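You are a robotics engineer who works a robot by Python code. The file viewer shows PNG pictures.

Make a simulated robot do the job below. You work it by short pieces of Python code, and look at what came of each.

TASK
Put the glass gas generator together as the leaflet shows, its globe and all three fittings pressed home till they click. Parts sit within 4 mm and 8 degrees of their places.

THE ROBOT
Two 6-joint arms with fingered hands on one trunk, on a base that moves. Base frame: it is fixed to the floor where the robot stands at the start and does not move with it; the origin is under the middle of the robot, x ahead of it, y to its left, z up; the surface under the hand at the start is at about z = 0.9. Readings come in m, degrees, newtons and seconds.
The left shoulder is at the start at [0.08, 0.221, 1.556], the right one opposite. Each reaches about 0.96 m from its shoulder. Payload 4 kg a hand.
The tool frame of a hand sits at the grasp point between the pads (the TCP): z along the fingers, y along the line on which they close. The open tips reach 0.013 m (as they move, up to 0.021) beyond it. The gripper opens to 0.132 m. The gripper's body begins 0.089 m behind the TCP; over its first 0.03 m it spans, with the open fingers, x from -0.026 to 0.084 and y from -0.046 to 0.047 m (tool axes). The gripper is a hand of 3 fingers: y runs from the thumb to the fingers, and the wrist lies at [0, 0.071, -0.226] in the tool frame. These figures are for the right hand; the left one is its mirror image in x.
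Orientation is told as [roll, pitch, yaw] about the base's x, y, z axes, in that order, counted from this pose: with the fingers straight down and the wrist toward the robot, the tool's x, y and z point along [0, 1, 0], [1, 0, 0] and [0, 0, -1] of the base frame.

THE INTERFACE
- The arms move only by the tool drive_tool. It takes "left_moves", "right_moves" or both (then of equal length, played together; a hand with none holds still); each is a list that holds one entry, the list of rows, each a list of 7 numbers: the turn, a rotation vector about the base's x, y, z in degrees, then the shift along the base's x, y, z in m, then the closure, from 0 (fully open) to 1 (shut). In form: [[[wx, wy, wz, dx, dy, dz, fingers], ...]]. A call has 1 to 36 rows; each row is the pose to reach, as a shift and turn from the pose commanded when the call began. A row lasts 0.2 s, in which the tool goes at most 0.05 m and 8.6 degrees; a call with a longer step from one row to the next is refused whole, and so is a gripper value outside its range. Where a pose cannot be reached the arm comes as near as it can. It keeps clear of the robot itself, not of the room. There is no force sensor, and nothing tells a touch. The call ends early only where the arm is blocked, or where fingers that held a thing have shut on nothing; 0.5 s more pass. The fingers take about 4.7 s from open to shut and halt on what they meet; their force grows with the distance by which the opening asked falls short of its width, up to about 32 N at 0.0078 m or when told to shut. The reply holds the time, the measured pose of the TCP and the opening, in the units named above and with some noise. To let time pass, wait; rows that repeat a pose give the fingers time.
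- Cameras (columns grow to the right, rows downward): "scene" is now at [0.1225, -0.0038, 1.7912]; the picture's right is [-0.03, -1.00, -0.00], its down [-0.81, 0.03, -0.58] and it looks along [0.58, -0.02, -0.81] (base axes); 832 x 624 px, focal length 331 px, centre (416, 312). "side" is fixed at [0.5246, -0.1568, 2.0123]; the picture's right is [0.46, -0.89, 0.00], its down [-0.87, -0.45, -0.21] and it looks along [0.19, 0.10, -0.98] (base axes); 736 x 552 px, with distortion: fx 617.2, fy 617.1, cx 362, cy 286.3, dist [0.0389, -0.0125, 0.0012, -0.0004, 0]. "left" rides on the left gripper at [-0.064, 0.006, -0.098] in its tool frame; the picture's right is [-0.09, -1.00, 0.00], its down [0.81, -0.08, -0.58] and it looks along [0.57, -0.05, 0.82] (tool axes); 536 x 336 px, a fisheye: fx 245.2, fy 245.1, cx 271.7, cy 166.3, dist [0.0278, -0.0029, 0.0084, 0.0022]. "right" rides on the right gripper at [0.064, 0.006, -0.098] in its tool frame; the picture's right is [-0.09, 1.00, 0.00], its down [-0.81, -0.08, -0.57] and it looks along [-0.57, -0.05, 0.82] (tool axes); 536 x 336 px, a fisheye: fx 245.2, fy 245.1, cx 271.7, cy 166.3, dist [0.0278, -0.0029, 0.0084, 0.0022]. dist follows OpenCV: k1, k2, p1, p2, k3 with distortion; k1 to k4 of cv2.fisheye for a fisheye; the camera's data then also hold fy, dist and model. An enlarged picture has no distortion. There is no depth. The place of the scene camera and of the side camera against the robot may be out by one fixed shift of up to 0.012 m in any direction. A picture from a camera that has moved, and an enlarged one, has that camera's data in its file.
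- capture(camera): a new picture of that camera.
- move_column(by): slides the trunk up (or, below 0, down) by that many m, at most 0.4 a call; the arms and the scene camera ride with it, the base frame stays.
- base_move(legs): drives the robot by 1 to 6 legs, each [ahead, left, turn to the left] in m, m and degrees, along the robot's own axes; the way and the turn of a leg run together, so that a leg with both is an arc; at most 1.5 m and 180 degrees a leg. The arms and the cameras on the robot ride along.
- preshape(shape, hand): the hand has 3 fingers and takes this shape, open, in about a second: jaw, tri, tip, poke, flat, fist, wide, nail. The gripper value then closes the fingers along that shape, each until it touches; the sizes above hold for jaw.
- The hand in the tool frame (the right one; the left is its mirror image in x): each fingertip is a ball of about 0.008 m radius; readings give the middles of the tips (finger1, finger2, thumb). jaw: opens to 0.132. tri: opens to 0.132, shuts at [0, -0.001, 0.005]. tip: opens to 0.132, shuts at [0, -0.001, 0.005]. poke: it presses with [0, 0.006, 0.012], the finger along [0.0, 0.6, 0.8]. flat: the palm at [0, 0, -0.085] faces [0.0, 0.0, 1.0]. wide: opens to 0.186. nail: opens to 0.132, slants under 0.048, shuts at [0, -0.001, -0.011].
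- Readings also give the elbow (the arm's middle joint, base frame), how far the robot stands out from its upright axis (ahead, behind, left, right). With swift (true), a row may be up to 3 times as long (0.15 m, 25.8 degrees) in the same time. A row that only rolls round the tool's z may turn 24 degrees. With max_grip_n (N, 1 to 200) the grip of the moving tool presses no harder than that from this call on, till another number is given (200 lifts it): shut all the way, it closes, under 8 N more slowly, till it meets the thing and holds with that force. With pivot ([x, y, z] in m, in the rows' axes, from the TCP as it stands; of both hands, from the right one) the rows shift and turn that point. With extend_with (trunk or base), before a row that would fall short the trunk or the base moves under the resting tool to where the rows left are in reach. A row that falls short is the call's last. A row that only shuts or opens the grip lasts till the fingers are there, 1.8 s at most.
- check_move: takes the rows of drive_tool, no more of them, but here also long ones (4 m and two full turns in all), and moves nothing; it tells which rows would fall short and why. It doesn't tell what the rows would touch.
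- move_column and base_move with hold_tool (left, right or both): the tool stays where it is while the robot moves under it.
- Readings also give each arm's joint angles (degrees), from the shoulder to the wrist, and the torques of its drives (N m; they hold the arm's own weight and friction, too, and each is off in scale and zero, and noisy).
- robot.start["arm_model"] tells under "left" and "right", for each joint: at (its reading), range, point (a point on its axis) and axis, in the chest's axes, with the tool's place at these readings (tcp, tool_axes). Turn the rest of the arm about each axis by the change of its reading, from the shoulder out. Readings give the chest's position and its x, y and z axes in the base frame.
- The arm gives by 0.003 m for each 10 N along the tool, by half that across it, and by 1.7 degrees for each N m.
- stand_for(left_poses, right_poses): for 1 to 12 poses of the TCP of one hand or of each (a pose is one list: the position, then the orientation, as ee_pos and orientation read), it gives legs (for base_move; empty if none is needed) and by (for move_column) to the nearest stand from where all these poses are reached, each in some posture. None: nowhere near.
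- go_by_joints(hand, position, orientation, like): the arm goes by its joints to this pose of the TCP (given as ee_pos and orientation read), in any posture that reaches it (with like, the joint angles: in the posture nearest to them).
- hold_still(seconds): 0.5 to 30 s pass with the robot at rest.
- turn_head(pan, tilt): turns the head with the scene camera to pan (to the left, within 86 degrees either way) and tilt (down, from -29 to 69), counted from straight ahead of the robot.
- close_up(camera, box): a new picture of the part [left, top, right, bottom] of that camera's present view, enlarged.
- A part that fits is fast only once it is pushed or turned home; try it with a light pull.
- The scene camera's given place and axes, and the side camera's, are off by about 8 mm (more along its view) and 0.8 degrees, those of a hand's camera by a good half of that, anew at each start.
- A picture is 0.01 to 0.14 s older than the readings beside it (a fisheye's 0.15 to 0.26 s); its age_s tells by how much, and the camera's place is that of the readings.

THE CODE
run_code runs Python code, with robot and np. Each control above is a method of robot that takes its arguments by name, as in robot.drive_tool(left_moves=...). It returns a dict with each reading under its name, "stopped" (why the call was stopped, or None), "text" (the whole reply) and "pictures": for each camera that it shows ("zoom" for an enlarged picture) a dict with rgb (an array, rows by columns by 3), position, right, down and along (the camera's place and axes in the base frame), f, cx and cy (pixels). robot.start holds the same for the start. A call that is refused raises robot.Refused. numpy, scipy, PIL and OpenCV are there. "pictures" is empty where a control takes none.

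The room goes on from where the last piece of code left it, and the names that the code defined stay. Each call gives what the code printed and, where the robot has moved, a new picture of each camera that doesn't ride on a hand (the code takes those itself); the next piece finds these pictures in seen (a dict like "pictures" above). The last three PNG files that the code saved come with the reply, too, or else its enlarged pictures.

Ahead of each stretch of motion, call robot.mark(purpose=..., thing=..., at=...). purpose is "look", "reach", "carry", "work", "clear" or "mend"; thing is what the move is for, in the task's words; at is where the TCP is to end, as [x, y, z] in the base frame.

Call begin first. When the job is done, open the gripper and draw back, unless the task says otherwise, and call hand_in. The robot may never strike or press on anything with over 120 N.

Request:
begin()

```text
The code runs in /workdir/runs/start0.
time: 0.0
left_ee_pos: [0.6006, 0.221, 0.9419]
left_orientation: [0.0, -0.1, 0.0]
left_opening: 0.1317
left_shape: jaw
left_fingertips: [[-0.0122, 0.0737, 0.0052], [0.0111, 0.0739, 0.0056], [-0.001, -0.0754, 0.004]]
left_joint angles: [0.0, 39.1, 0.0, 36.9, 0.0, -115.9, 0.0]
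left_joint torques: [-0.51, 19.54, -0.7, 3.91, -0.05, -0.69, -0.05]
left_elbow: [0.3443, 0.2241, 1.2865]
right_ee_pos: [0.5689, -0.3986, 0.9416]
right_orientation: [0.1, 0.0, -0.1]
right_opening: 0.1318
right_shape: jaw
right_fingertips: [[0.0122, 0.0743, 0.0057], [-0.0119, 0.0741, 0.0044], [0.0003, -0.0751, 0.0037]]
right_joint angles: [17.8, 37.3, 0.0, 40.3, -12.5, -115.6, -19.3]
right_joint torques: [1.43, 18.84, -0.68, 6.2, 0.06, -0.57, -0.05]
right_elbow: [0.3254, -0.2994, 1.2812]
trunk travel left (down, up): [-0.808, 0.032]
robot x, y, heading: [0.0028, 0.0009, -0.2]
stands out: [0.727, 0.29, 0.292, 0.449]
chest position: [0.0056, -0.0, 1.5554]
chest axes: [[1.0, 0.0, -0.0035], [0.0, 1.0, 0.0005], [0.0035, -0.0005, 1.0]]
head pan, tilt: [-2.0, 54.1]
at 0 s; pictures: scene, side
```

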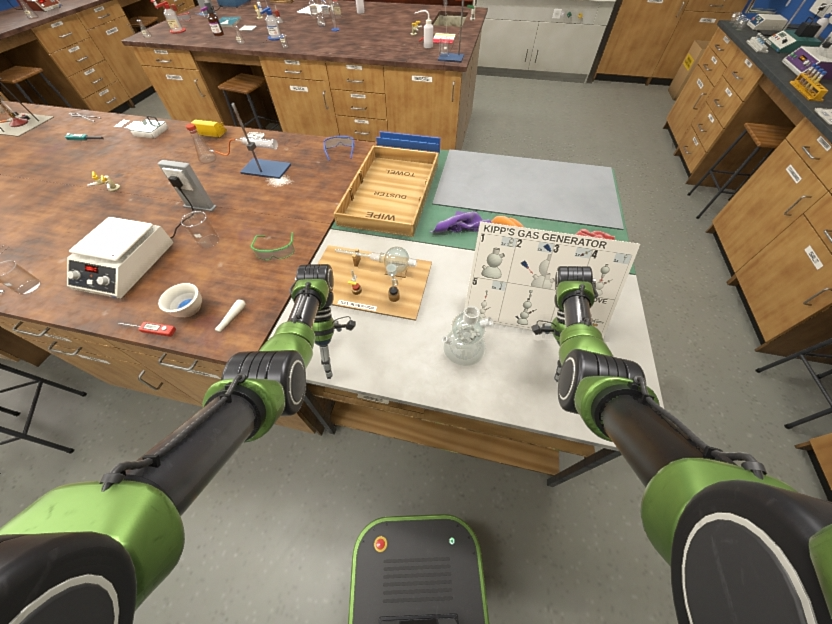

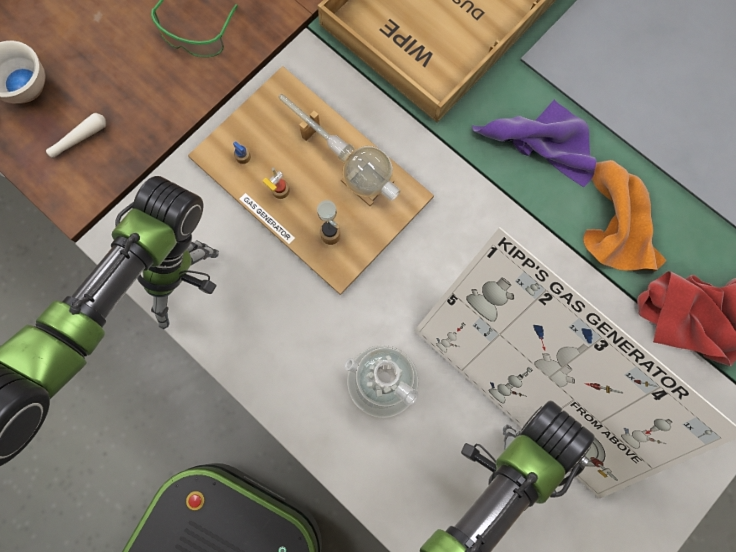

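```python
from PIL import Image
import numpy as np
def save(p,name):
    Image.fromarray(p['rgb']).save(name)
def zoom(cam,box,name):
    r=robot.close_up(camera=cam,box=box)
    p=r['pictures']['zoom']; save(p,name); return p
z1=zoom('side',[410,220,736,500],'z1.png')
z2=zoom('scene',[460,210,650,350],'z2.png')
z3=zoom('side',[210,70,430,270],'z3.png')
print({k:v for k,v in z1.items() if k!='rgb'}, z1['rgb'].shape)
print(robot.start.keys())
print(robot.start['arm_model'])
```

```text
{'position': array([ 0.5246, -0.1568,  2.0123]), 'right': array([ 0.4624, -0.8867,  0.    ]), 'down': array([-0.8666, -0.4519, -0.2117]), 'along': array([ 0.1877,  0.0979, -0.9773]), 'f': 1218.7, 'cx': -21.5, 'cy': 130.8, 'age_s': 0.12} (550, 736, 3)
dict_keys(['stopped', 'text', 'time', 'left_ee_pos', 'left_orientation', 'left_opening', 'left_shape', 'left_fingertips', 'left_joint angles', 'left_joint torques', 'left_elbow', 'right_ee_pos', 'right_orientation', 'right_opening', 'right_shape', 'right_fingertips', 'right_joint angles', 'right_joint torques', 'right_elbow', 'trunk travel left (down, up)', 'robot x, y, heading', 'stands out', 'chest position', 'chest axes', 'head pan, tilt', 'pictures', 'arm_model'])
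{'left': {'at': [0.0, 39.08, 0.0, 36.91, 0.0, -115.92, 0.0], 'range': [[-107.0, 107.0], [-66.0, 124.0], [0.0, 0.0], [2.0, 147.0], [-164.0, 164.0], [-115.0, 115.0], [-172.0, 172.0]], 'point': [[0.0742, 0.2216, 0.1039], [0.0746, 0.2216, 0.0003], [0.1458, 0.2216, -0.0868], [0.3413, 0.2215, -0.2659], [0.4386, 0.2214, -0.3289], [0.6644, 0.2214, -0.3844], [0.6197, 0.2214, -0.4383]], 'axis': [[-0.0035, 0.0005, 1.0], [0.0, -1.0, 0.0005], [0.0, 0.0, 0.0], [0.0, -1.0, 0.0005], [-0.9711, 0.0001, 0.2387], [0.0, -1.0, 0.0004], [0.6391, 0.0003, 0.7691]], 'slides': [False, False, False, False, False, False, False], 'tcp': [0.5948, 0.2213, -0.6104], 'tool_axes': [[0.0, 1.0, -0.0004], [1.0, 0.0, 0.0048], [0.0048, -0.0004, -1.0]]}, 'right': {'at': [17.76, 37.32, 0.0, 40.32, -12.52, -115.6, -19.29], 'range': [[-107.0, 107.0], [-66.0, 124.0], [0.0, 0.0], [2.0, 147.0], [-164.0, 164.0], [-115.0, 115.0], [-172.0, 172.0]], 'point': [[0.0742, -0.22, 0.1041], [0.0746, -0.2201, 0.0005], [0.1398, -0.2409, -0.0887], [0.3207, -0.2988, -0.2738], [0.415, -0.3289, -0.334], [0.6315, -0.3983, -0.383], [0.5869, -0.3983, -0.4368]], 'axis': [[0.0035, -0.0005, -1.0], [-0.3051, -0.9523, -0.0006], [0.0, 0.0, 0.0], [-0.3051, -0.9523, -0.0006], [0.931, -0.2981, -0.2107], [-0.2544, -0.9437, 0.2114], [-0.6384, -0.0003, -0.7697]], 'slides': [False, False, False, False, False, False, False], 'tcp': [0.5621, -0.3984, -0.609], 'tool_axes': [[0.0001, 1.0, -0.0005], [1.0, -0.0001, 0.0057], [0.0057, -0.0005, -1.0]]}}
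at 0 s; pictures: z1.png, z2.png, z3.png
```

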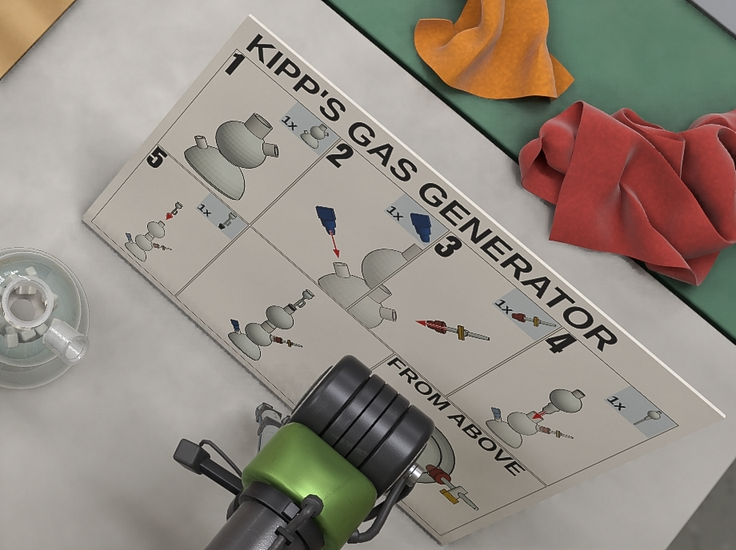

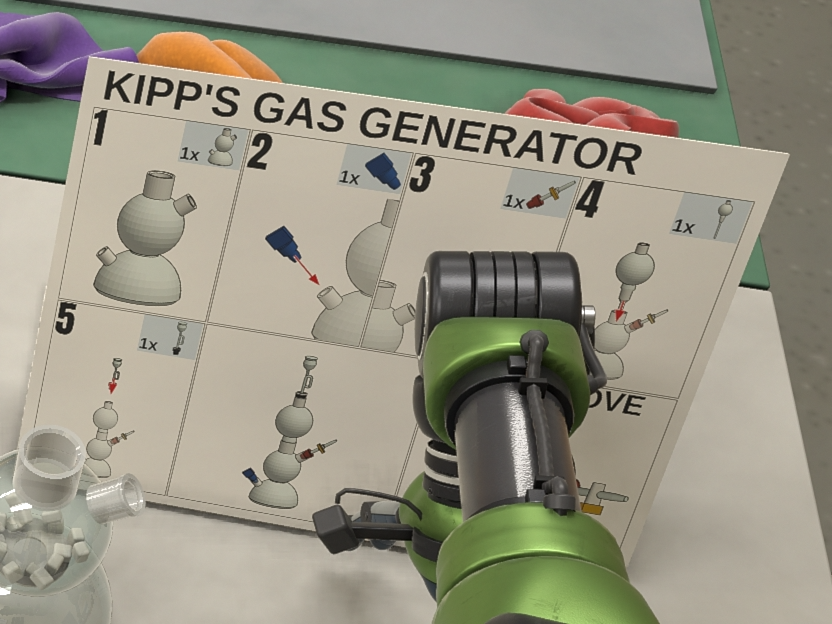

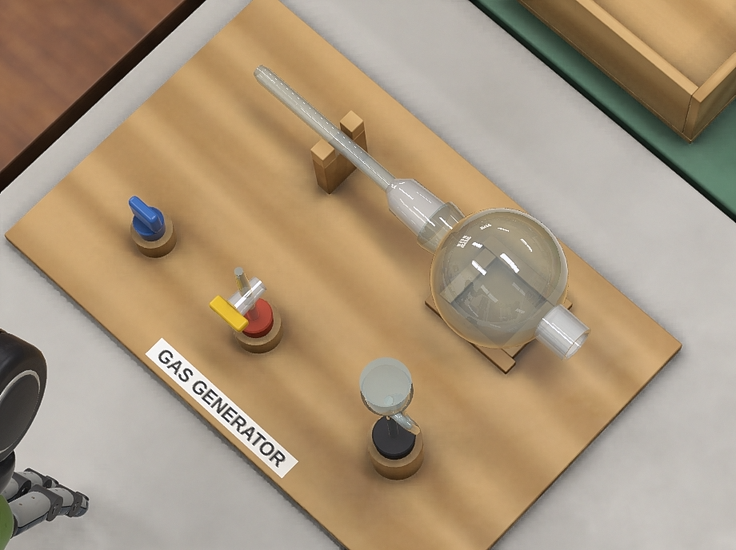

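```python
z1=zoom('side',[510,280,660,410],'z1.png')
z2=zoom('side',[550,390,680,490],'z2.png')
z3=zoom('scene',[470,230,560,330],'z3.png')
```

```text
at 0 s; pictures: z1.png, z2.png, z3.png
```

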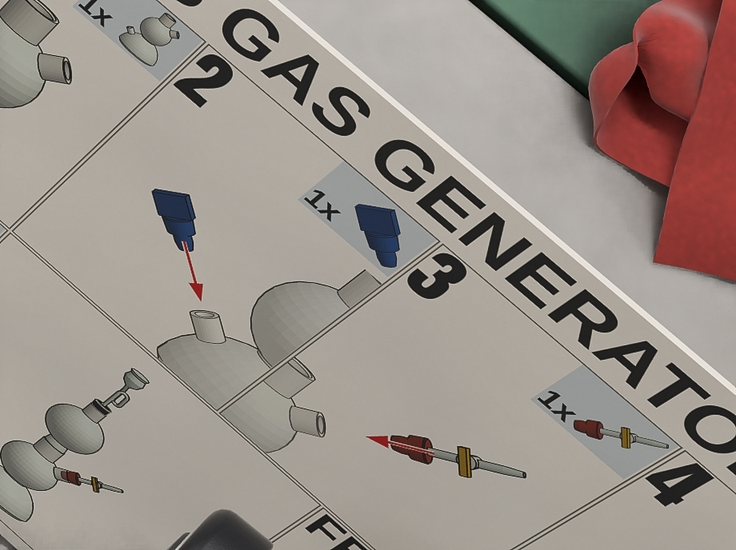

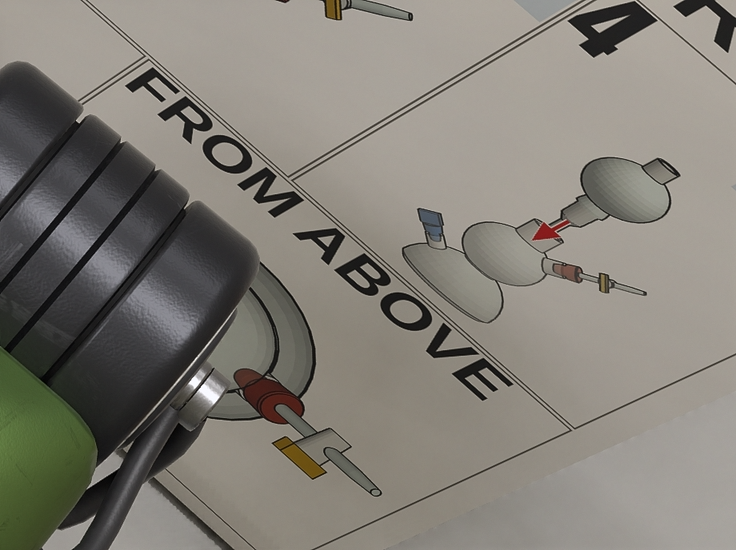

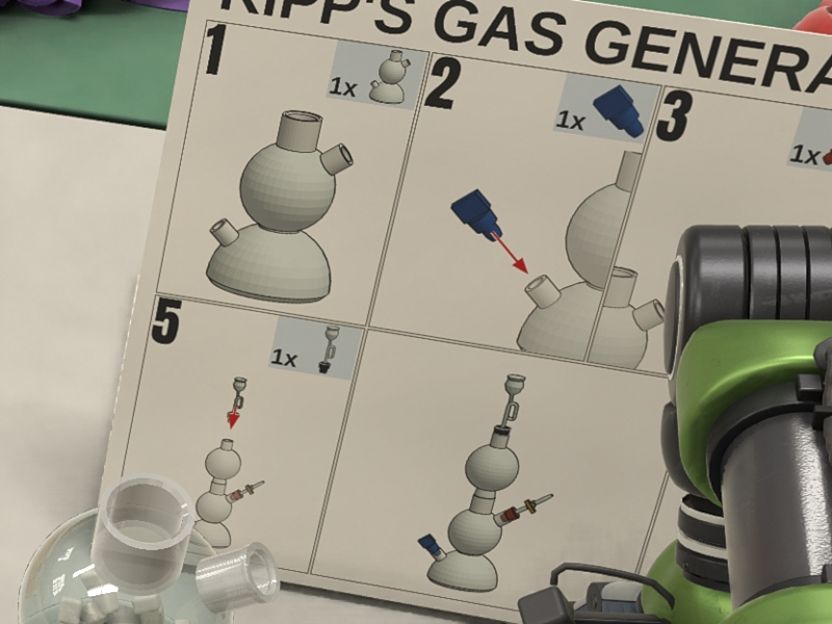

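```python
zs_base=zoom('scene',[424,298,504,368],'z1.png')
zd_base=zoom('side',[325,335,440,425],'z2.png')
zs_parts=zoom('scene',[320,235,430,315],'z3.png')
```

```text
at 0 s; pictures: z1.png, z2.png, z3.png
```

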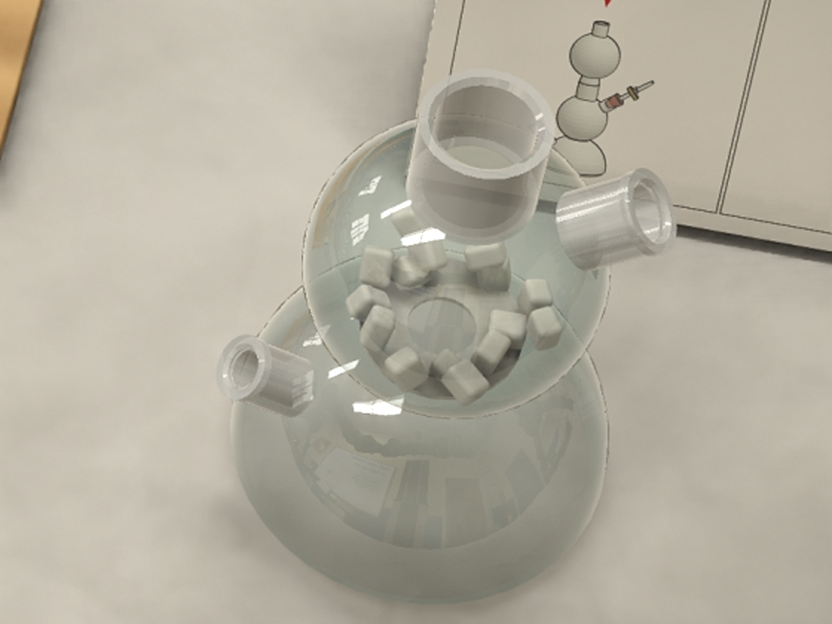

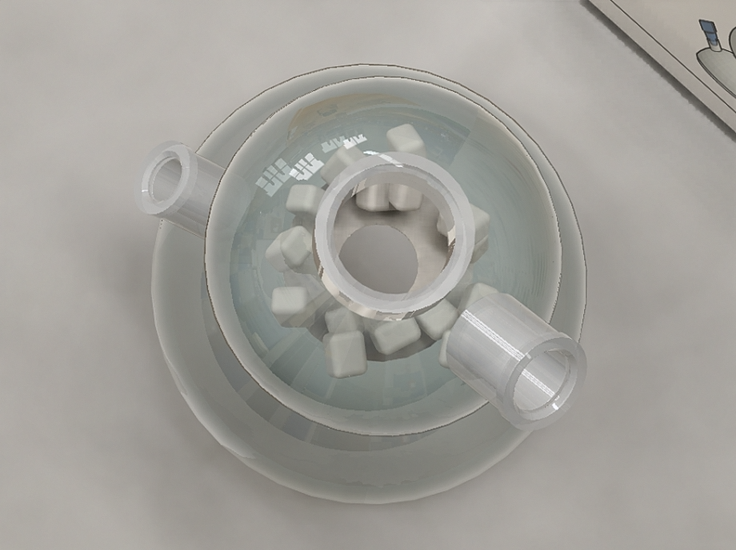

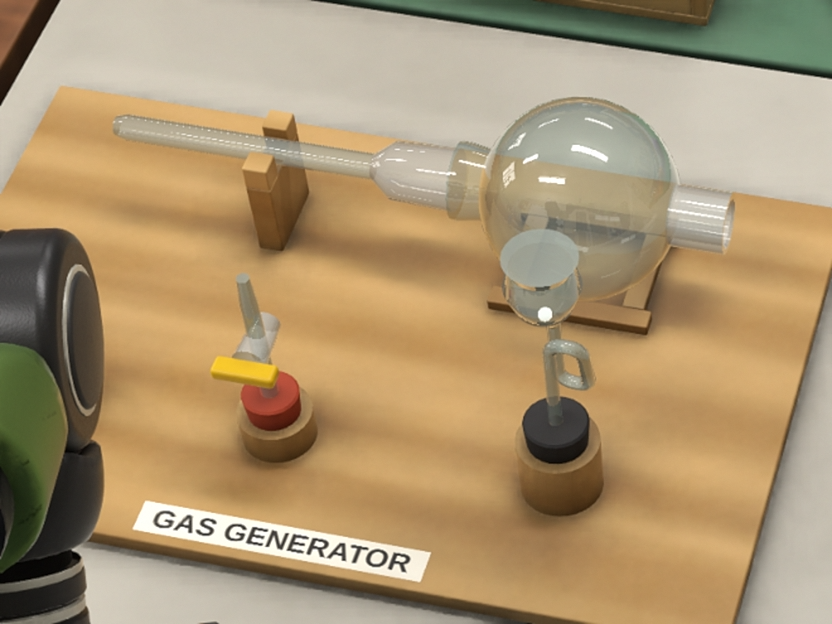

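```python
def cap(cam,name=None,scale=2):
    r=robot.capture(camera=cam); p=r['pictures'][cam]
    if name:
        im=Image.fromarray(p['rgb']); im=im.resize((im.width*scale,im.height*scale),Image.LANCZOS); im.save(name)
    return p
pl0=cap('left','z1.png'); pr0=cap('right','z2.png')
print({k:v for k,v in pl0.items() if k!='rgb'})
print({k:v for k,v in pr0.items() if k!='rgb'})
zd_small=zoom('side',[222,130,345,250],'z3.png')
```

```text
{'position': array([0.6082, 0.1568, 1.0392]), 'right': array([-0.9957, -0.0923,  0.002 ]), 'down': array([-0.0744,  0.8148,  0.5748]), 'along': array([-0.0547,  0.5723, -0.8182]), 'f': 245.2, 'cx': 271.7, 'cy': 166.3, 'fy': 245.1, 'dist': array([ 0.0278, -0.0029,  0.0084,  0.0022]), 'model': 'fisheye', 'age_s': 0.214}
{'position': array([ 0.5747, -0.3356,  1.0407]), 'right': array([ 0.9957, -0.0931, -0.001 ]), 'down': array([-0.0756, -0.8143,  0.5754]), 'along': array([-0.0544, -0.5728, -0.8179]), 'f': 245.2, 'cx': 271.7, 'cy': 166.3, 'fy': 245.1, 'dist': array([ 0.0278, -0.0029,  0.0084,  0.0022]), 'model': 'fisheye', 'age_s': 0.233}
at 0 s; pictures: z1.png, z2.png, z3.png
```

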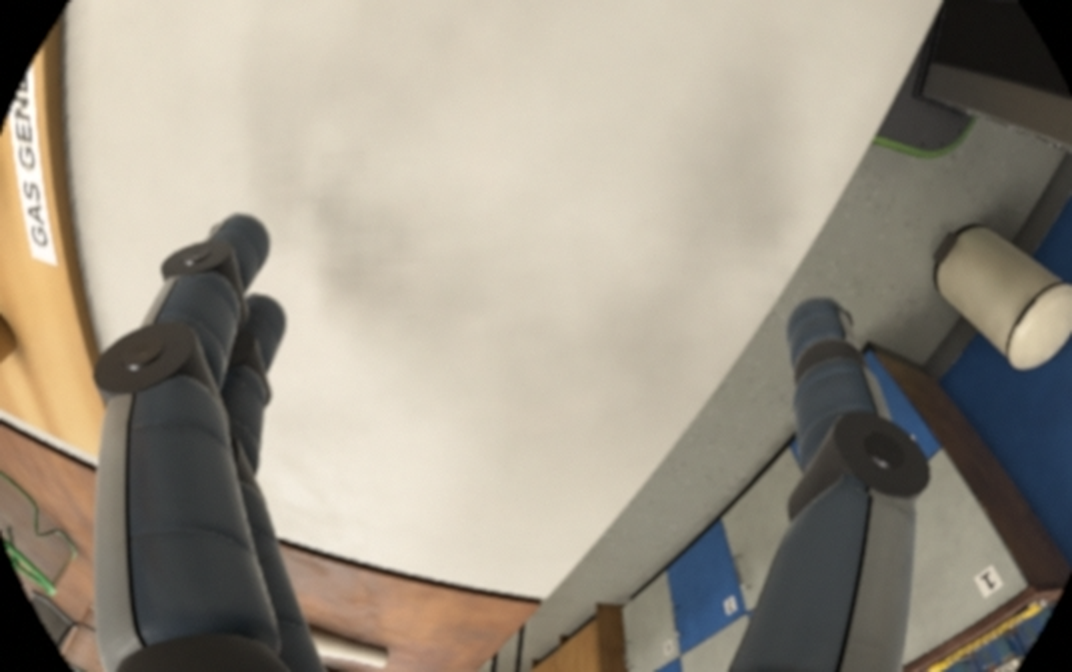

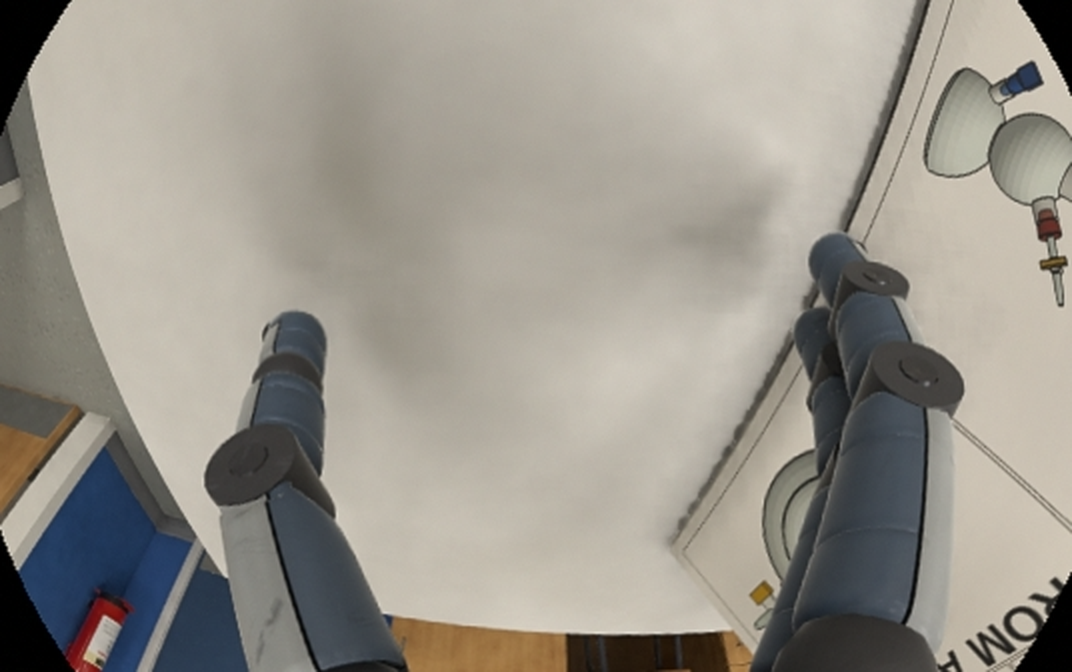

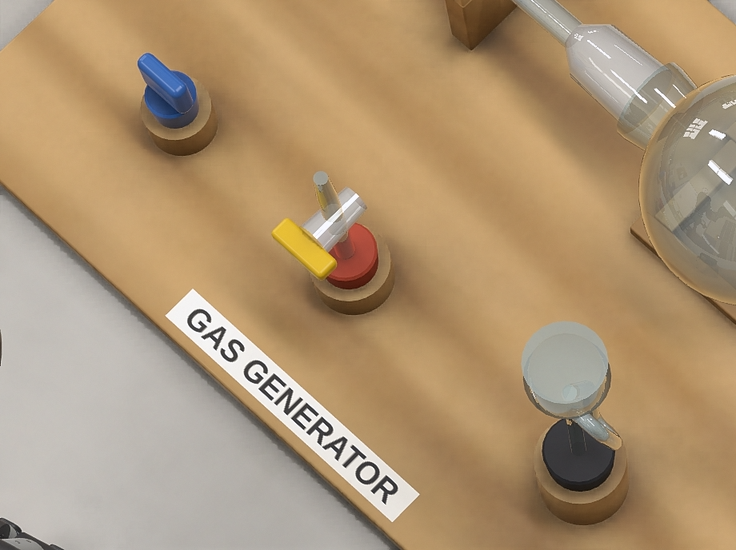

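```python
import cv2
from scipy.spatial.transform import Rotation as Rot
from scipy.optimize import least_squares
np.set_printoptions(precision=4,suppress=True)
def Rc(p): 
    M=np.array([p['right'],p['down'],p['along']]).T
    U,S,Vt=np.linalg.svd(M); return U@Vt
def Kmat(p): return np.array([[p['f'],0,p['cx']],[0,p.get('fy',p['f']),p['cy']],[0,0,1.]])
def ray(p,u,v):
    pt=np.array([[[u,v]]],float)
    if 'dist' in p and p.get('model')=='fisheye':
        x=cv2.fisheye.undistortPoints(pt,Kmat(p),np.array(p['dist'],float))[0,0]
    elif 'dist' in p:
        x=cv2.undistortPoints(pt,Kmat(p),np.array(p['dist'],float))[0,0]
    else:
        x=np.array([(u-p['cx'])/p['f'],(v-p['cy'])/p['f']])
    d=Rc(p)@np.array([x[0],x[1],1.]); return np.array(p['position'],float),d/np.linalg.norm(d)
def proj(p,X):
    X=np.atleast_2d(np.array(X,float)); c=(X-np.array(p['position']))@Rc(p)
    if 'dist' in p and p.get('model')=='fisheye':
        r=np.hypot(c[:,0],c[:,1]); th=np.arctan2(r,c[:,2]); k=p['dist']
        td=th*(1+k[0]*th**2+k[1]*th**4+k[2]*th**6+k[3]*th**8)
        out=np.c_[p['f']*td*c[:,0]/r+p['cx'],p['fy']*td*c[:,1]/r+p['cy']]
    elif 'dist' in p:
        out=cv2.projectPoints(c,np.zeros(3),np.zeros(3),Kmat(p),np.array(p['dist'],float))[0][:,0]
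    else:
        out=np.c_[p['f']*c[:,0]/c[:,2]+p['cx'],p['f']*c[:,1]/c[:,2]+p['cy']]
    return out[0] if len(out)==1 else out
def tri(obs):
    A=np.zeros((3,3));b=np.zeros(3);rs=[ray(*o) for o in obs]
    for o,d in rs:
        M=np.eye(3)-np.outer(d,d);A+=M;b+=M@o
    X=np.linalg.solve(A,b)
    return X,[round(float(np.linalg.norm(np.cross(X-o,d))),4) for o,d in rs]
def onz(p,u,v,z):
    o,d=ray(p,u,v); return o+d*(z-o[2])/d[2]
print('top',tri([(zs_base,485,124),(zd_base,394,232)]))
print('up',tri([(zs_base,650,212),(zd_base,546,382)]))
print('low',tri([(zs_base,244,367),(zd_base,166,179)]))
print('sphere',tri([(zs_base,457,266),(zd_base,383,256)]))
print('tap tip',tri([(zs_parts,243,278),(zd_small,321,178)]))
print('funnel top',tri([(zs_parts,540,259),(zd_small,564,362)]))
print('red top',tri([(zs_parts,270,392),(zd_small,348,252)]))
print('black top',tri([(zs_parts,555,421),(zd_small,578,450)]))
print('label',tri([(zs_parts,133,528),(zd_small,166,316)]),tri([(zs_parts,421,581),(zd_small,395,521)]))
print(zs_base['f'],zd_base['f'],zs_parts['f'],zd_small['f'])
a=zoom('side',[125,225,247,340],'z1.png'); b=zoom('scene',[280,290,400,390],'z2.png'); c=zoom('side',[440,400,562,492],'z3.png')
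cal0=(a,b,c)
```

```text
top (array([ 0.5995, -0.1582,  1.1218]), [0.0006, 0.0006])
up (array([ 0.5867, -0.2069,  1.0945]), [0.001, 0.001])
low (array([ 0.5939, -0.0984,  1.0034]), [0.0007, 0.0007])
sphere (array([ 0.5987, -0.159 ,  1.0504]), [0.001, 0.001])
tap tip (array([0.8202, 0.1657, 1.0456]), [0.0016, 0.0016])
funnel top (array([0.7869, 0.044 , 1.0878]), [0.0009, 0.0009])
red top (array([0.8199, 0.165 , 0.9751]), [0.0018, 0.0018])
black top (array([0.7858, 0.0436, 0.9923]), [0.0009, 0.0009])
label (array([0.7707, 0.2239, 0.9471]), [0.0012, 0.0012]) (array([0.7386, 0.1017, 0.9477]), [0.0007, 0.0007])
2953.9 3786.4 2506.3 2835.2
at 0 s; pictures: z1.png, z2.png, z3.png
```

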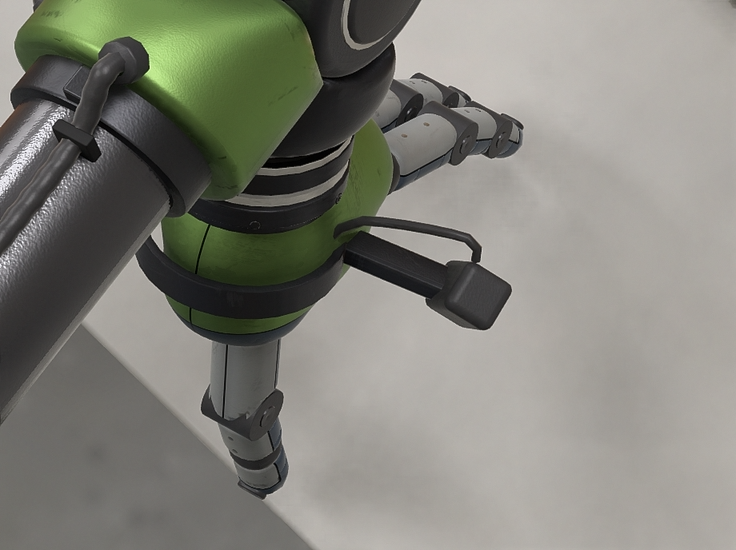

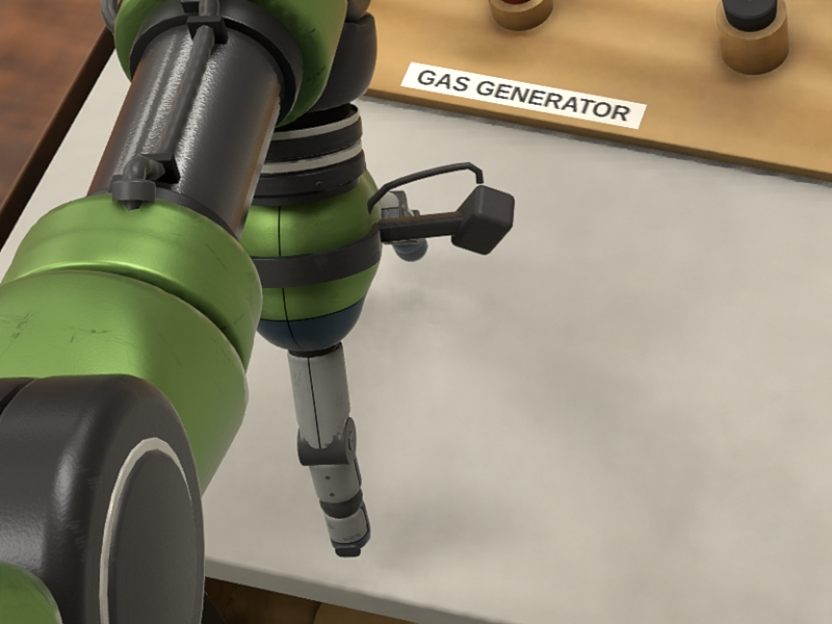

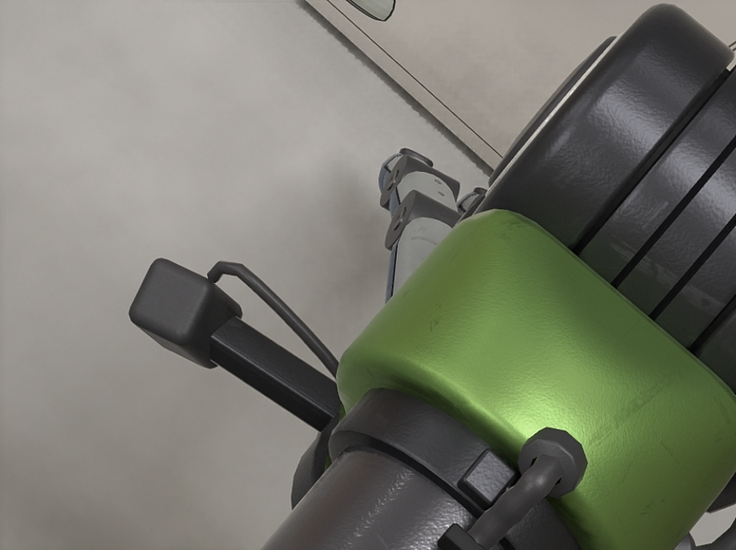

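```python
R0=np.array([[0,1,0],[1,0,0],[0,0,-1.]]).T
def Rtool(ori): return Rot.from_euler('xyz',ori,degrees=True).as_matrix()@R0
def ori_of(R): return Rot.from_matrix(R@R0.T).as_euler('xyz',degrees=True)
def tips(st,h):
    R=Rtool(st[h+'_orientation']); return np.array(st[h+'_ee_pos'])+np.array(st[h+'_fingertips'])@R.T
S=robot.start
a,b,c=cal0
print(tips(S,'left'));print(proj(a,tips(S,'left')));print(proj(b,tips(S,'left')));print(proj(c,tips(S,'right')))
print(proj(a,pl0['position']),proj(b,pl0['position']),proj(c,pr0['position']))
print('thumb',tri([(a,261,470),(b,347,529)]),'f1',tri([(a,500,136),(b,408,243)]))
print('cam',tri([(a,472,295),(b,484,219)]))
d=zoom('scene',[510,290,630,380],'z1.png')
print(proj(d,tips(S,'right')),proj(d,pr0['position']))
cal0=(a,b,c,d)
e=zoom('scene',[400,120,660,315],'z2.png'); f=zoom('side',[300,0,736,330],'z3.png')
cal0b=(e,f)
```

```text
[[0.6743 0.2088 0.9368]
 [0.6745 0.2321 0.9364]
 [0.5252 0.22   0.9378]]
[[531.3014 114.8556]
 [478.4586  87.1588]
 [299.1756 447.8581]]
[[417.8924 254.2121]
 [370.2651 255.6919]
 [359.2405 535.6894]]
[[448.6496 128.2066]
 [527.073  169.3654]
 [262.8146 641.1872]]
[497.6423 269.2875] [479.709  252.4017] [252.6751 278.709 ]
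thumb (array([0.5122, 0.2162, 0.9721]), [0.0004, 0.0004]) f1 (array([0.6575, 0.2041, 0.9721]), [0.0012, 0.0012])
cam (array([0.5932, 0.1453, 1.0869]), [0.0009, 0.0009])
[[182.1082 303.8909]
 [237.7606 301.2217]
 [304.596  618.4733]] [174.6937 314.6938]
at 0 s; pictures: z1.png, z2.png, z3.png
```

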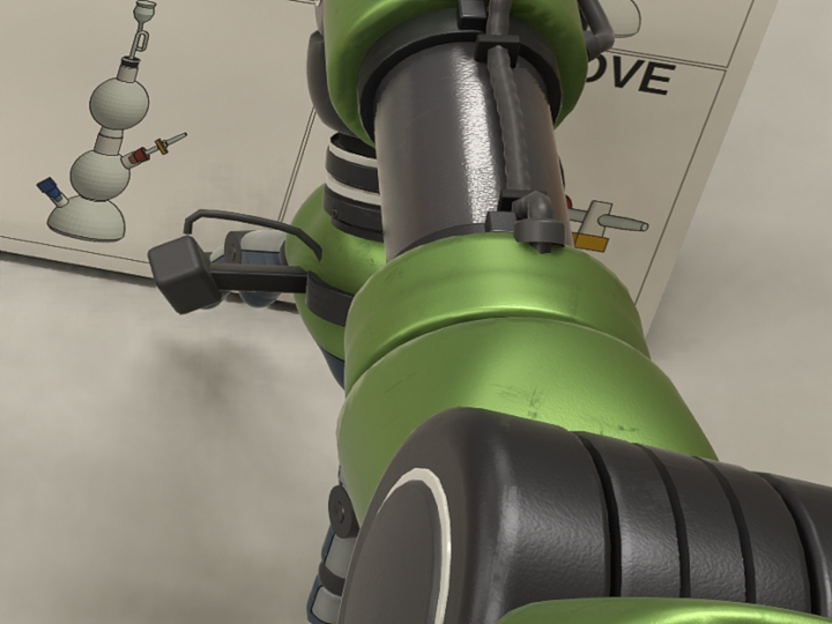

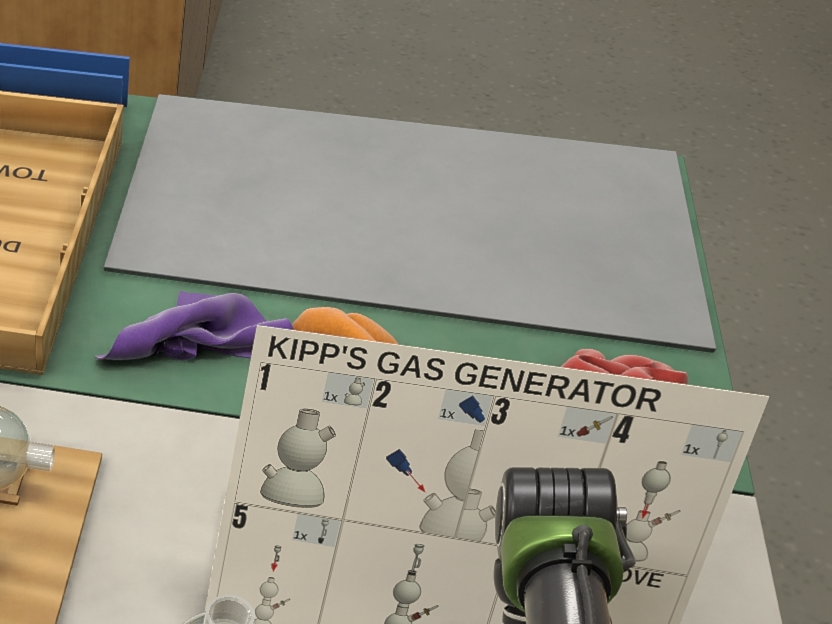

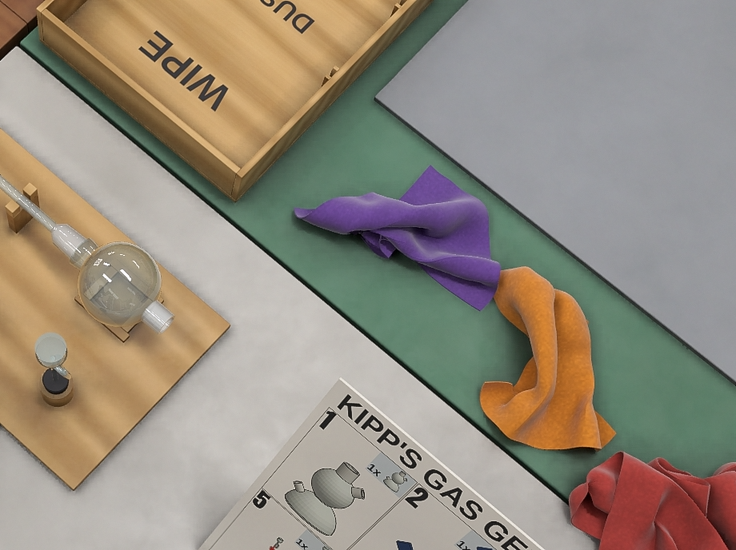

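```python
g=zoom('scene',[270,340,650,624],'z1.png')
h=zoom('side',[40,220,480,552],'z2.png')
zr=zoom('right',[300,160,536,336],'z3.png')
sc0=S['pictures']['scene']; sd0=S['pictures']['side']
print({k:v for k,v in sc0.items() if k!='rgb'})
print({k:v for k,v in g.items() if k!='rgb'})
for uv in [(549,485),(333,433),(416,516),(557,474),(333,420)]:
    print(uv,[onz(sc0,*uv,z) for z in (0,0.15,0.3)])
for uv in [(310,383),(400,402),(500,423),(600,446)]:
    print(onz(sc0,*uv,0.9))
```

```text
{'position': array([ 0.1225, -0.0038,  1.7912]), 'right': array([-0.0342, -0.9994, -0.0004]), 'down': array([-0.8113,  0.028 , -0.584 ]), 'along': array([ 0.5836, -0.0197, -0.8118]), 'f': 331.4, 'cx': 416.0, 'cy': 312.0, 'age_s': 0.031}
{'position': array([ 0.1225, -0.0038,  1.7912]), 'right': array([-0.0342, -0.9994, -0.0004]), 'down': array([-0.8113,  0.028 , -0.584 ]), 'along': array([ 0.5836, -0.0197, -0.8118]), 'f': 725.5, 'cx': 319.7, 'cy': -59.1, 'age_s': 0.031}
(549, 485) [array([ 0.3573, -0.6552,  0.    ]), array([ 0.3376, -0.6007,  0.15  ]), array([ 0.318 , -0.5461,  0.3   ])]
(333, 433) [array([0.6398, 0.4171, 0.    ]), array([0.5965, 0.3819, 0.15  ]), array([0.5531, 0.3466, 0.3   ])]
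(416, 516) [array([ 0.2513, -0.0075,  0.    ]), array([ 0.2405, -0.0072,  0.15  ]), array([ 0.2297, -0.0069,  0.3   ])]
(557, 474) [array([ 0.404 , -0.7076,  0.    ]), array([ 0.3804, -0.6487,  0.15  ]), array([ 0.3569, -0.5897,  0.3   ])]
(333, 420) [array([0.7085, 0.4248, 0.    ]), array([0.6594, 0.3889, 0.15  ]), array([0.6103, 0.353 , 0.3   ])]
[0.5228 0.2873 0.9   ]
[0.4577 0.0294 0.9   ]
[ 0.3907 -0.237   0.9   ]
[ 0.3237 -0.4827  0.9   ]
at 0 s; pictures: z1.png, z2.png, z3.png
```

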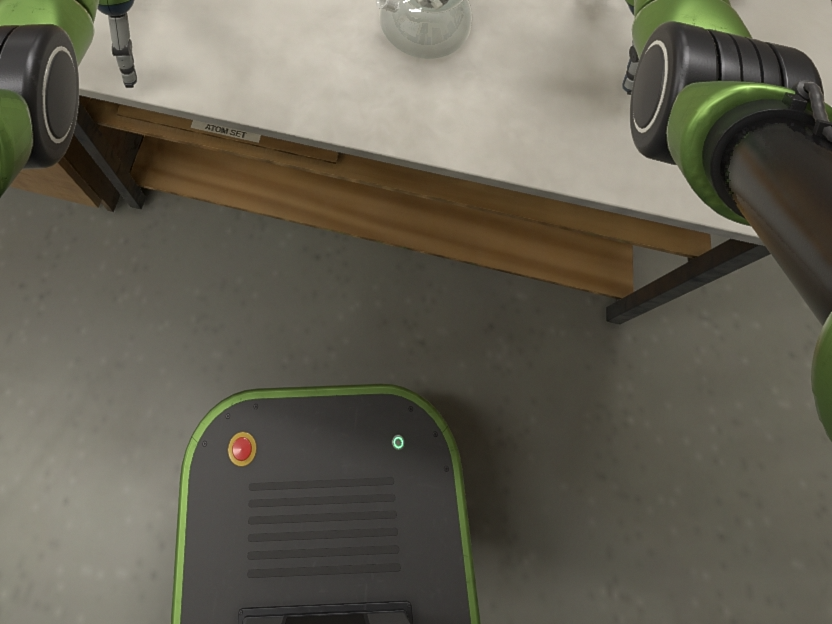

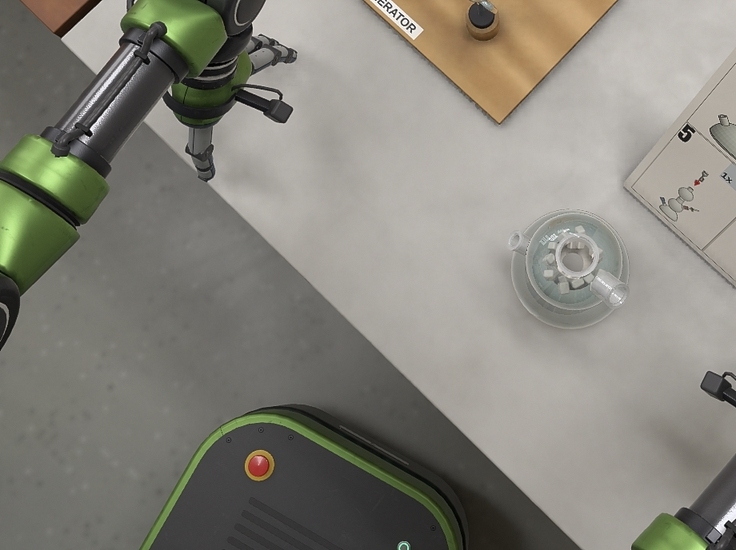

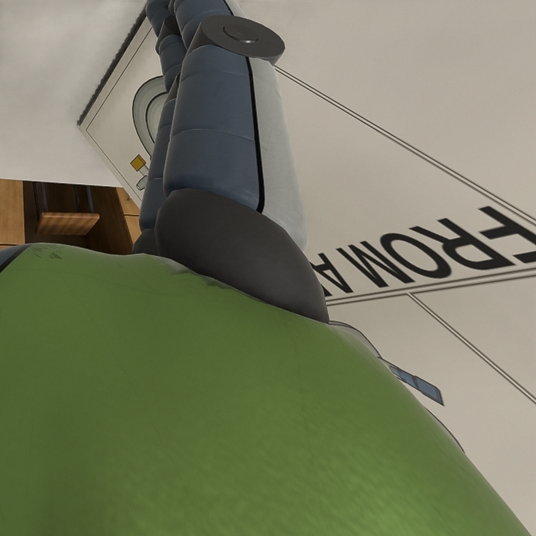

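```python
def which(p):
    if 'cam' in p: return p['cam']
    return 'side' if abs(p['position'][2]-2.0123)<1e-3 else 'scene'
CAL={'side':np.zeros(6),'scene':np.zeros(6),'left':np.zeros(6),'right':np.zeros(6)}
def cor(p,cal=None):
    cal=cal or CAL; x=cal[which(p)]; R=Rc(p); q=dict(p)
    q['position']=np.array(p['position'])+R@x[:3]; R2=R@Rot.from_rotvec(x[3:]).as_matrix()
    q['right'],q['down'],q['along']=R2.T; return q
def ctri(obs): return tri([(cor(p),u,v) for p,u,v in obs])
a,b,c,d=cal0; e,f=cal0b
pairs=[[(zs_parts,133,528),(zd_small,166,316)],[(zs_parts,421,581),(zd_small,395,521)],[(zs_parts,146,501),(zd_small,192,289)],[(zs_parts,431,553),(zd_small,419,494)],
[(zs_base,485,124),(zd_base,394,232)],[(zs_base,650,212),(zd_base,546,382)],[(zs_base,244,367),(zd_base,166,179)],[(zs_parts,243,278),(zd_small,321,178)],[(zs_parts,540,259),(zd_small,564,362)],
[(e,104,268),(f,375,97)],[(e,256,326),(f,339,379)],[(e,102,453),(f,230,324)],[(g,241,449),(h,259,465)],[(g,398,442),(h,404,547)]]
TL=tips(S,'left');TR=tips(S,'right')
known=[(a,261,470,TL[2],.0015),(b,347,529,TL[2],.0015),(a,500,136,TL[0],.0015),(b,408,243,TL[0],.0015),(a,447,108,TL[1],.002),(c,405,177,TR[0],.0015),(d,203,290,TR[0],.002),(d,260,287,TR[1],.0015),(d,328,607,TR[2],.002)]
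boxes=[(a,472,295,pl0),(b,484,219,pl0),(c,186,313,pr0),(d,184,275,pr0)]
def perp(p,u,v,X,cal):
    q=cor(p,cal);o,dd=ray(q,u,v); w=X-o; w=w-dd*(w@dd); return np.array([w@q['right'],w@q['down']])
def res(x):
    cal={'side':x[:6],'scene':x[6:12]};k=x[12];P=x[13:].reshape(-1,3);r=[]
    for ob,X in zip(pairs,P):
        for o in ob: r+=list(perp(*o,X,cal)/(1.5/o[0]['f']*1.2))
    for p,u,v,X,s in known: r+=list(perp(p,u,v,X,cal)/s)
    for p,u,v,pc in boxes: r+=list(perp(p,u,v,pc['position']-k*pc['along'],cal)/.004)
    r+=list((P[:4,2]-P[:4,2].mean())/.0003)
    for cc in cal.values(): r+=list(cc[:3]/.009)+list(cc[3:]/np.radians(.6))
    r.append((k-.013)/.005)
    return np.array(r)
x0=np.r_[np.zeros(12),.013,np.array([tri(o)[0] for o in pairs]).ravel()]
s=least_squares(res,x0); CAL['side']=s.x[:6];CAL['scene']=s.x[6:12]
print(s.cost,s.x[:3],np.degrees(s.x[3:6]),s.x[6:9],np.degrees(s.x[9:12]),s.x[12]);print(s.x[13:].reshape(-1,3))
print(np.round(s.fun[56:56+26],1))
zd_st=zoom('side',[210,125,310,205],'z1.png'); zd_gl=zoom('side',[270,85,410,215],'z2.png'); zs_tf=zoom('scene',[342,258,408,306],'z3.png')
```

```text
5.755993017652487 [ 0.006  -0.0056  0.0044] [ 0.25    0.2878 -0.4543] [0.0028 0.0076 0.0198] [ 0.0314 -0.1892  0.0776] 0.014075248394458348
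[[ 0.7927  0.2312  0.9069]
 [ 0.7603  0.1054  0.9069]
 [ 0.8077  0.2275  0.9069]
 [ 0.7749  0.1021  0.9069]
 [ 0.6176 -0.163   1.0835]
 [ 0.6051 -0.2135  1.0543]
 [ 0.6121 -0.1013  0.9619]
 [ 0.8438  0.1718  1.0077]
 [ 0.8106  0.0466  1.0495]
 [ 1.311  -0.1126  0.9039]
 [ 0.8687 -0.2089  1.1642]
 [ 0.9715 -0.0885  0.9072]
 [ 0.1524  0.1328  0.2543]
 [ 0.1536 -0.136   0.2546]]
[ 0.  -0.1  0.6 -0.1 -0.4  0.1  0.6 -0.2 -0.3  0.   0.2 -0.4 -0.3 -0.1
 -0.4 -0.1  0.   0.5  0.2 -0.   0.2  0.3  0.  -0.1 -0.2  0.5]
at 0 s; pictures: z1.png, z2.png, z3.png
```

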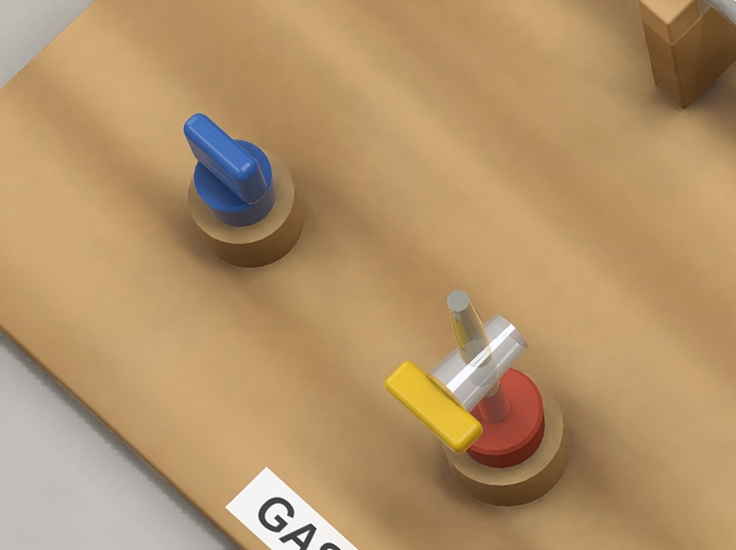

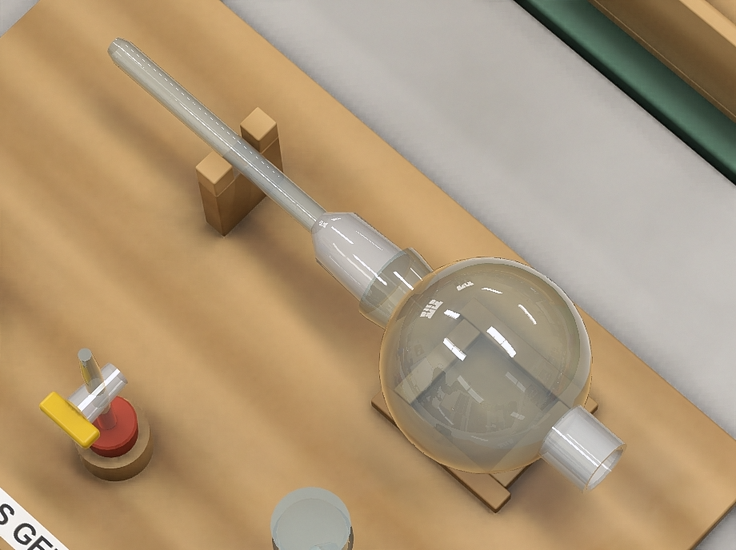

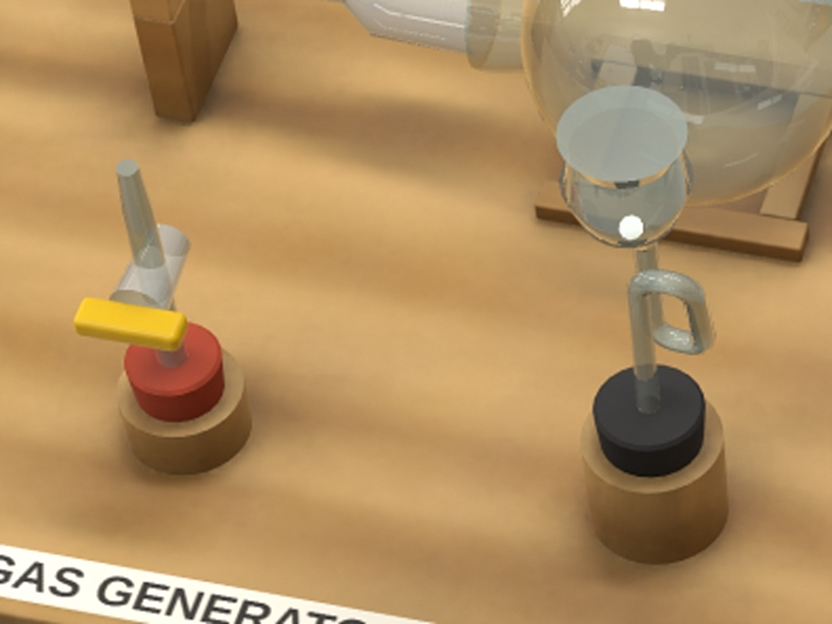

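```python
def online(p,u,v,P,D):
    o,d=ray(cor(p),u,v); D=np.array(D,float);P=np.array(P,float)
    t=np.linalg.lstsq(np.c_[D,-d],o-P,rcond=None)[0]; return t[0],np.linalg.norm(P+D*t[0]-o-d*t[1])
def czn(p,u,v,z): return onz(cor(p),u,v,z)
def scale(p,X): return 1000*((np.array(X)-cor(p)['position'])@cor(p)['along'])/p['f']
Z=np.array([0,0,1.])
tip=ctri([(zs_tf,128,167),(zd_st,458,301)]);print('tap tip',tip)
red=ctri([(zs_tf,173,358),(zd_st,500,412)]);print('red top',red,scale(zs_tf,red[0])*98,scale(zd_st,red[0])*85)
print('tap holder top',ctri([(zs_tf,182,390),(zd_st,503,428)]))
print('barrel back end',ctri([(zs_tf,166,243),(zd_st,511,331)]),'handle top',ctri([(zs_tf,131,315),(zd_st,432,404)]))
print('handle ends',ctri([(zs_tf,81,309),(zd_st,398,372)]),ctri([(zs_tf,181,323),(zd_st,469,436)]))
print('barrel c',online(zs_tf,153,275,[*tip[0][:2],0],Z))
ft=ctri([(zs_tf,622,134),(zd_small,564,362)]);print('fun top',ft,scale(zs_tf,ft[0])*130)
bt=ctri([(zs_tf,649,407),(zd_small,577,449)]);print('black top',bt,scale(zs_tf,bt[0])*112)
for nm,uv in [('holder top',(653,441)),('cup c',(626,181)),('loop top',(640,280)),('loop bot',(645,340))]: print(nm,online(zs_tf,*uv,[*bt[0][:2],0],Z))
gc=ctri([(zs_parts,580,199),(zd_gl,486,365)]);print('globe c',gc,scale(zs_parts,gc[0])*200)
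gt=ctri([(zs_parts,115,125),(zd_gl,115,46)]);print('stem tip',gt)
gm=ctri([(zs_parts,730,222),(zd_gl,607,467)]);print('mouth',gm)
gd=gt[0]-gm[0];print(np.linalg.norm(gd));gd/=np.linalg.norm(gd);print(gd)
for nm,uv in [('stem/cone',(319,222)),('cone',(336,237)),('collar a',(385,280)),('collar b',(405,297)),('neck0',(562,428)),('mouth',(607,467)),('tip',(115,46))]: print(nm,online(zd_gl,*uv,gc[0],gd))
print(scale(zd_gl,gc[0]))
# stopper
hb=czn(zd_st,250,211,0.907);print('stopper holder bottom',hb,scale(zd_st,hb))
for nm,uv in [('holder top',(242,190)),('collar top',(233,177)),('tab top',(219,146))]: print(nm,online(zd_st,*uv,[*hb[:2],0],Z))
print(czn(zd_st,191,120,0.955),czn(zd_st,249,173,0.955))
zl1=zoom('side',[525,312,565,352],'z1.png'); zl2=zoom('side',[575,365,635,410],'z2.png'); zl3=zoom('scene',[505,285,550,330],'z3.png')
```

```text
tap tip (array([0.8436, 0.1717, 1.0081]), [0.0001, 0.0001])
red top (array([0.8443, 0.1712, 0.9339]), [0.0006, 0.0006]) 25.680931838975567 22.818832899450033
tap holder top (array([0.8442, 0.1713, 0.9214]), [0.0001, 0.0001])
barrel back end (array([0.8559, 0.1694, 0.9661]), [0.0001, 0.0001]) handle top (array([0.8269, 0.1755, 0.9718]), [0.0001, 0.0001])
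handle ends (array([0.831 , 0.1885, 0.9698]), [0.0001, 0.0001]) (array([0.8237, 0.1627, 0.9718]), [0.0001, 0.0001])
barrel c (np.float64(0.9678091533035845), np.float64(2.722391521809173e-05))
fun top (array([0.8105, 0.0466, 1.05  ]), [0.0002, 0.0002]) 30.58286170410031
black top (array([0.8104, 0.0463, 0.9497]), [0.0003, 0.0003]) 28.52917249334084
holder top (np.float64(0.935818603397335), np.float64(0.000526542832637382))
cup c (np.float64(1.0338617680251274), np.float64(0.0002046812568810312))
loop top (np.float64(0.9981747053281739), np.float64(0.0009674440447944344))
loop bot (np.float64(0.9756291233086637), np.float64(0.0008466078718398732))
globe c (array([0.9376, 0.0355, 0.9536]), [0.0001, 0.0001]) 90.60083027656748
stem tip (array([0.9941, 0.2512, 0.9527]), [0.0006, 0.0006])
mouth (array([ 0.9207, -0.0318,  0.9536]), [0.0, 0.0])
0.29238503959247214
[ 0.2509  0.968  -0.0032]
stem/cone (np.float64(0.09822575981769358), np.float64(2.0217417266360254e-05))
cone (np.float64(0.0879752134417067), np.float64(0.00012716357378510018))
collar a (np.float64(0.05864189715093831), np.float64(0.0004732822800450996))
collar b (np.float64(0.046886842809026774), np.float64(0.00043473385255853156))
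neck0 (np.float64(-0.043495944306963116), np.float64(0.0006509547760420602))
mouth (np.float64(-0.06942179100443074), np.float64(0.0004925387704690071))
tip (np.float64(0.2221517400030932), np.float64(0.0004897748670792541))
0.4298266333163252
stopper holder bottom [0.871  0.2695 0.907 ] 0.2780606741593429
holder top (np.float64(0.9204505007724313), np.float64(0.0002575853825408237))
collar top (np.float64(0.9295055085992017), np.float64(0.0005965203557987114))
tab top (np.float64(0.9489931215751202), np.float64(0.0007534026910040834))
[0.8714 0.2779 0.955 ] [0.8655 0.2565 0.955 ]
at 0 s; pictures: z1.png, z2.png, z3.png
```

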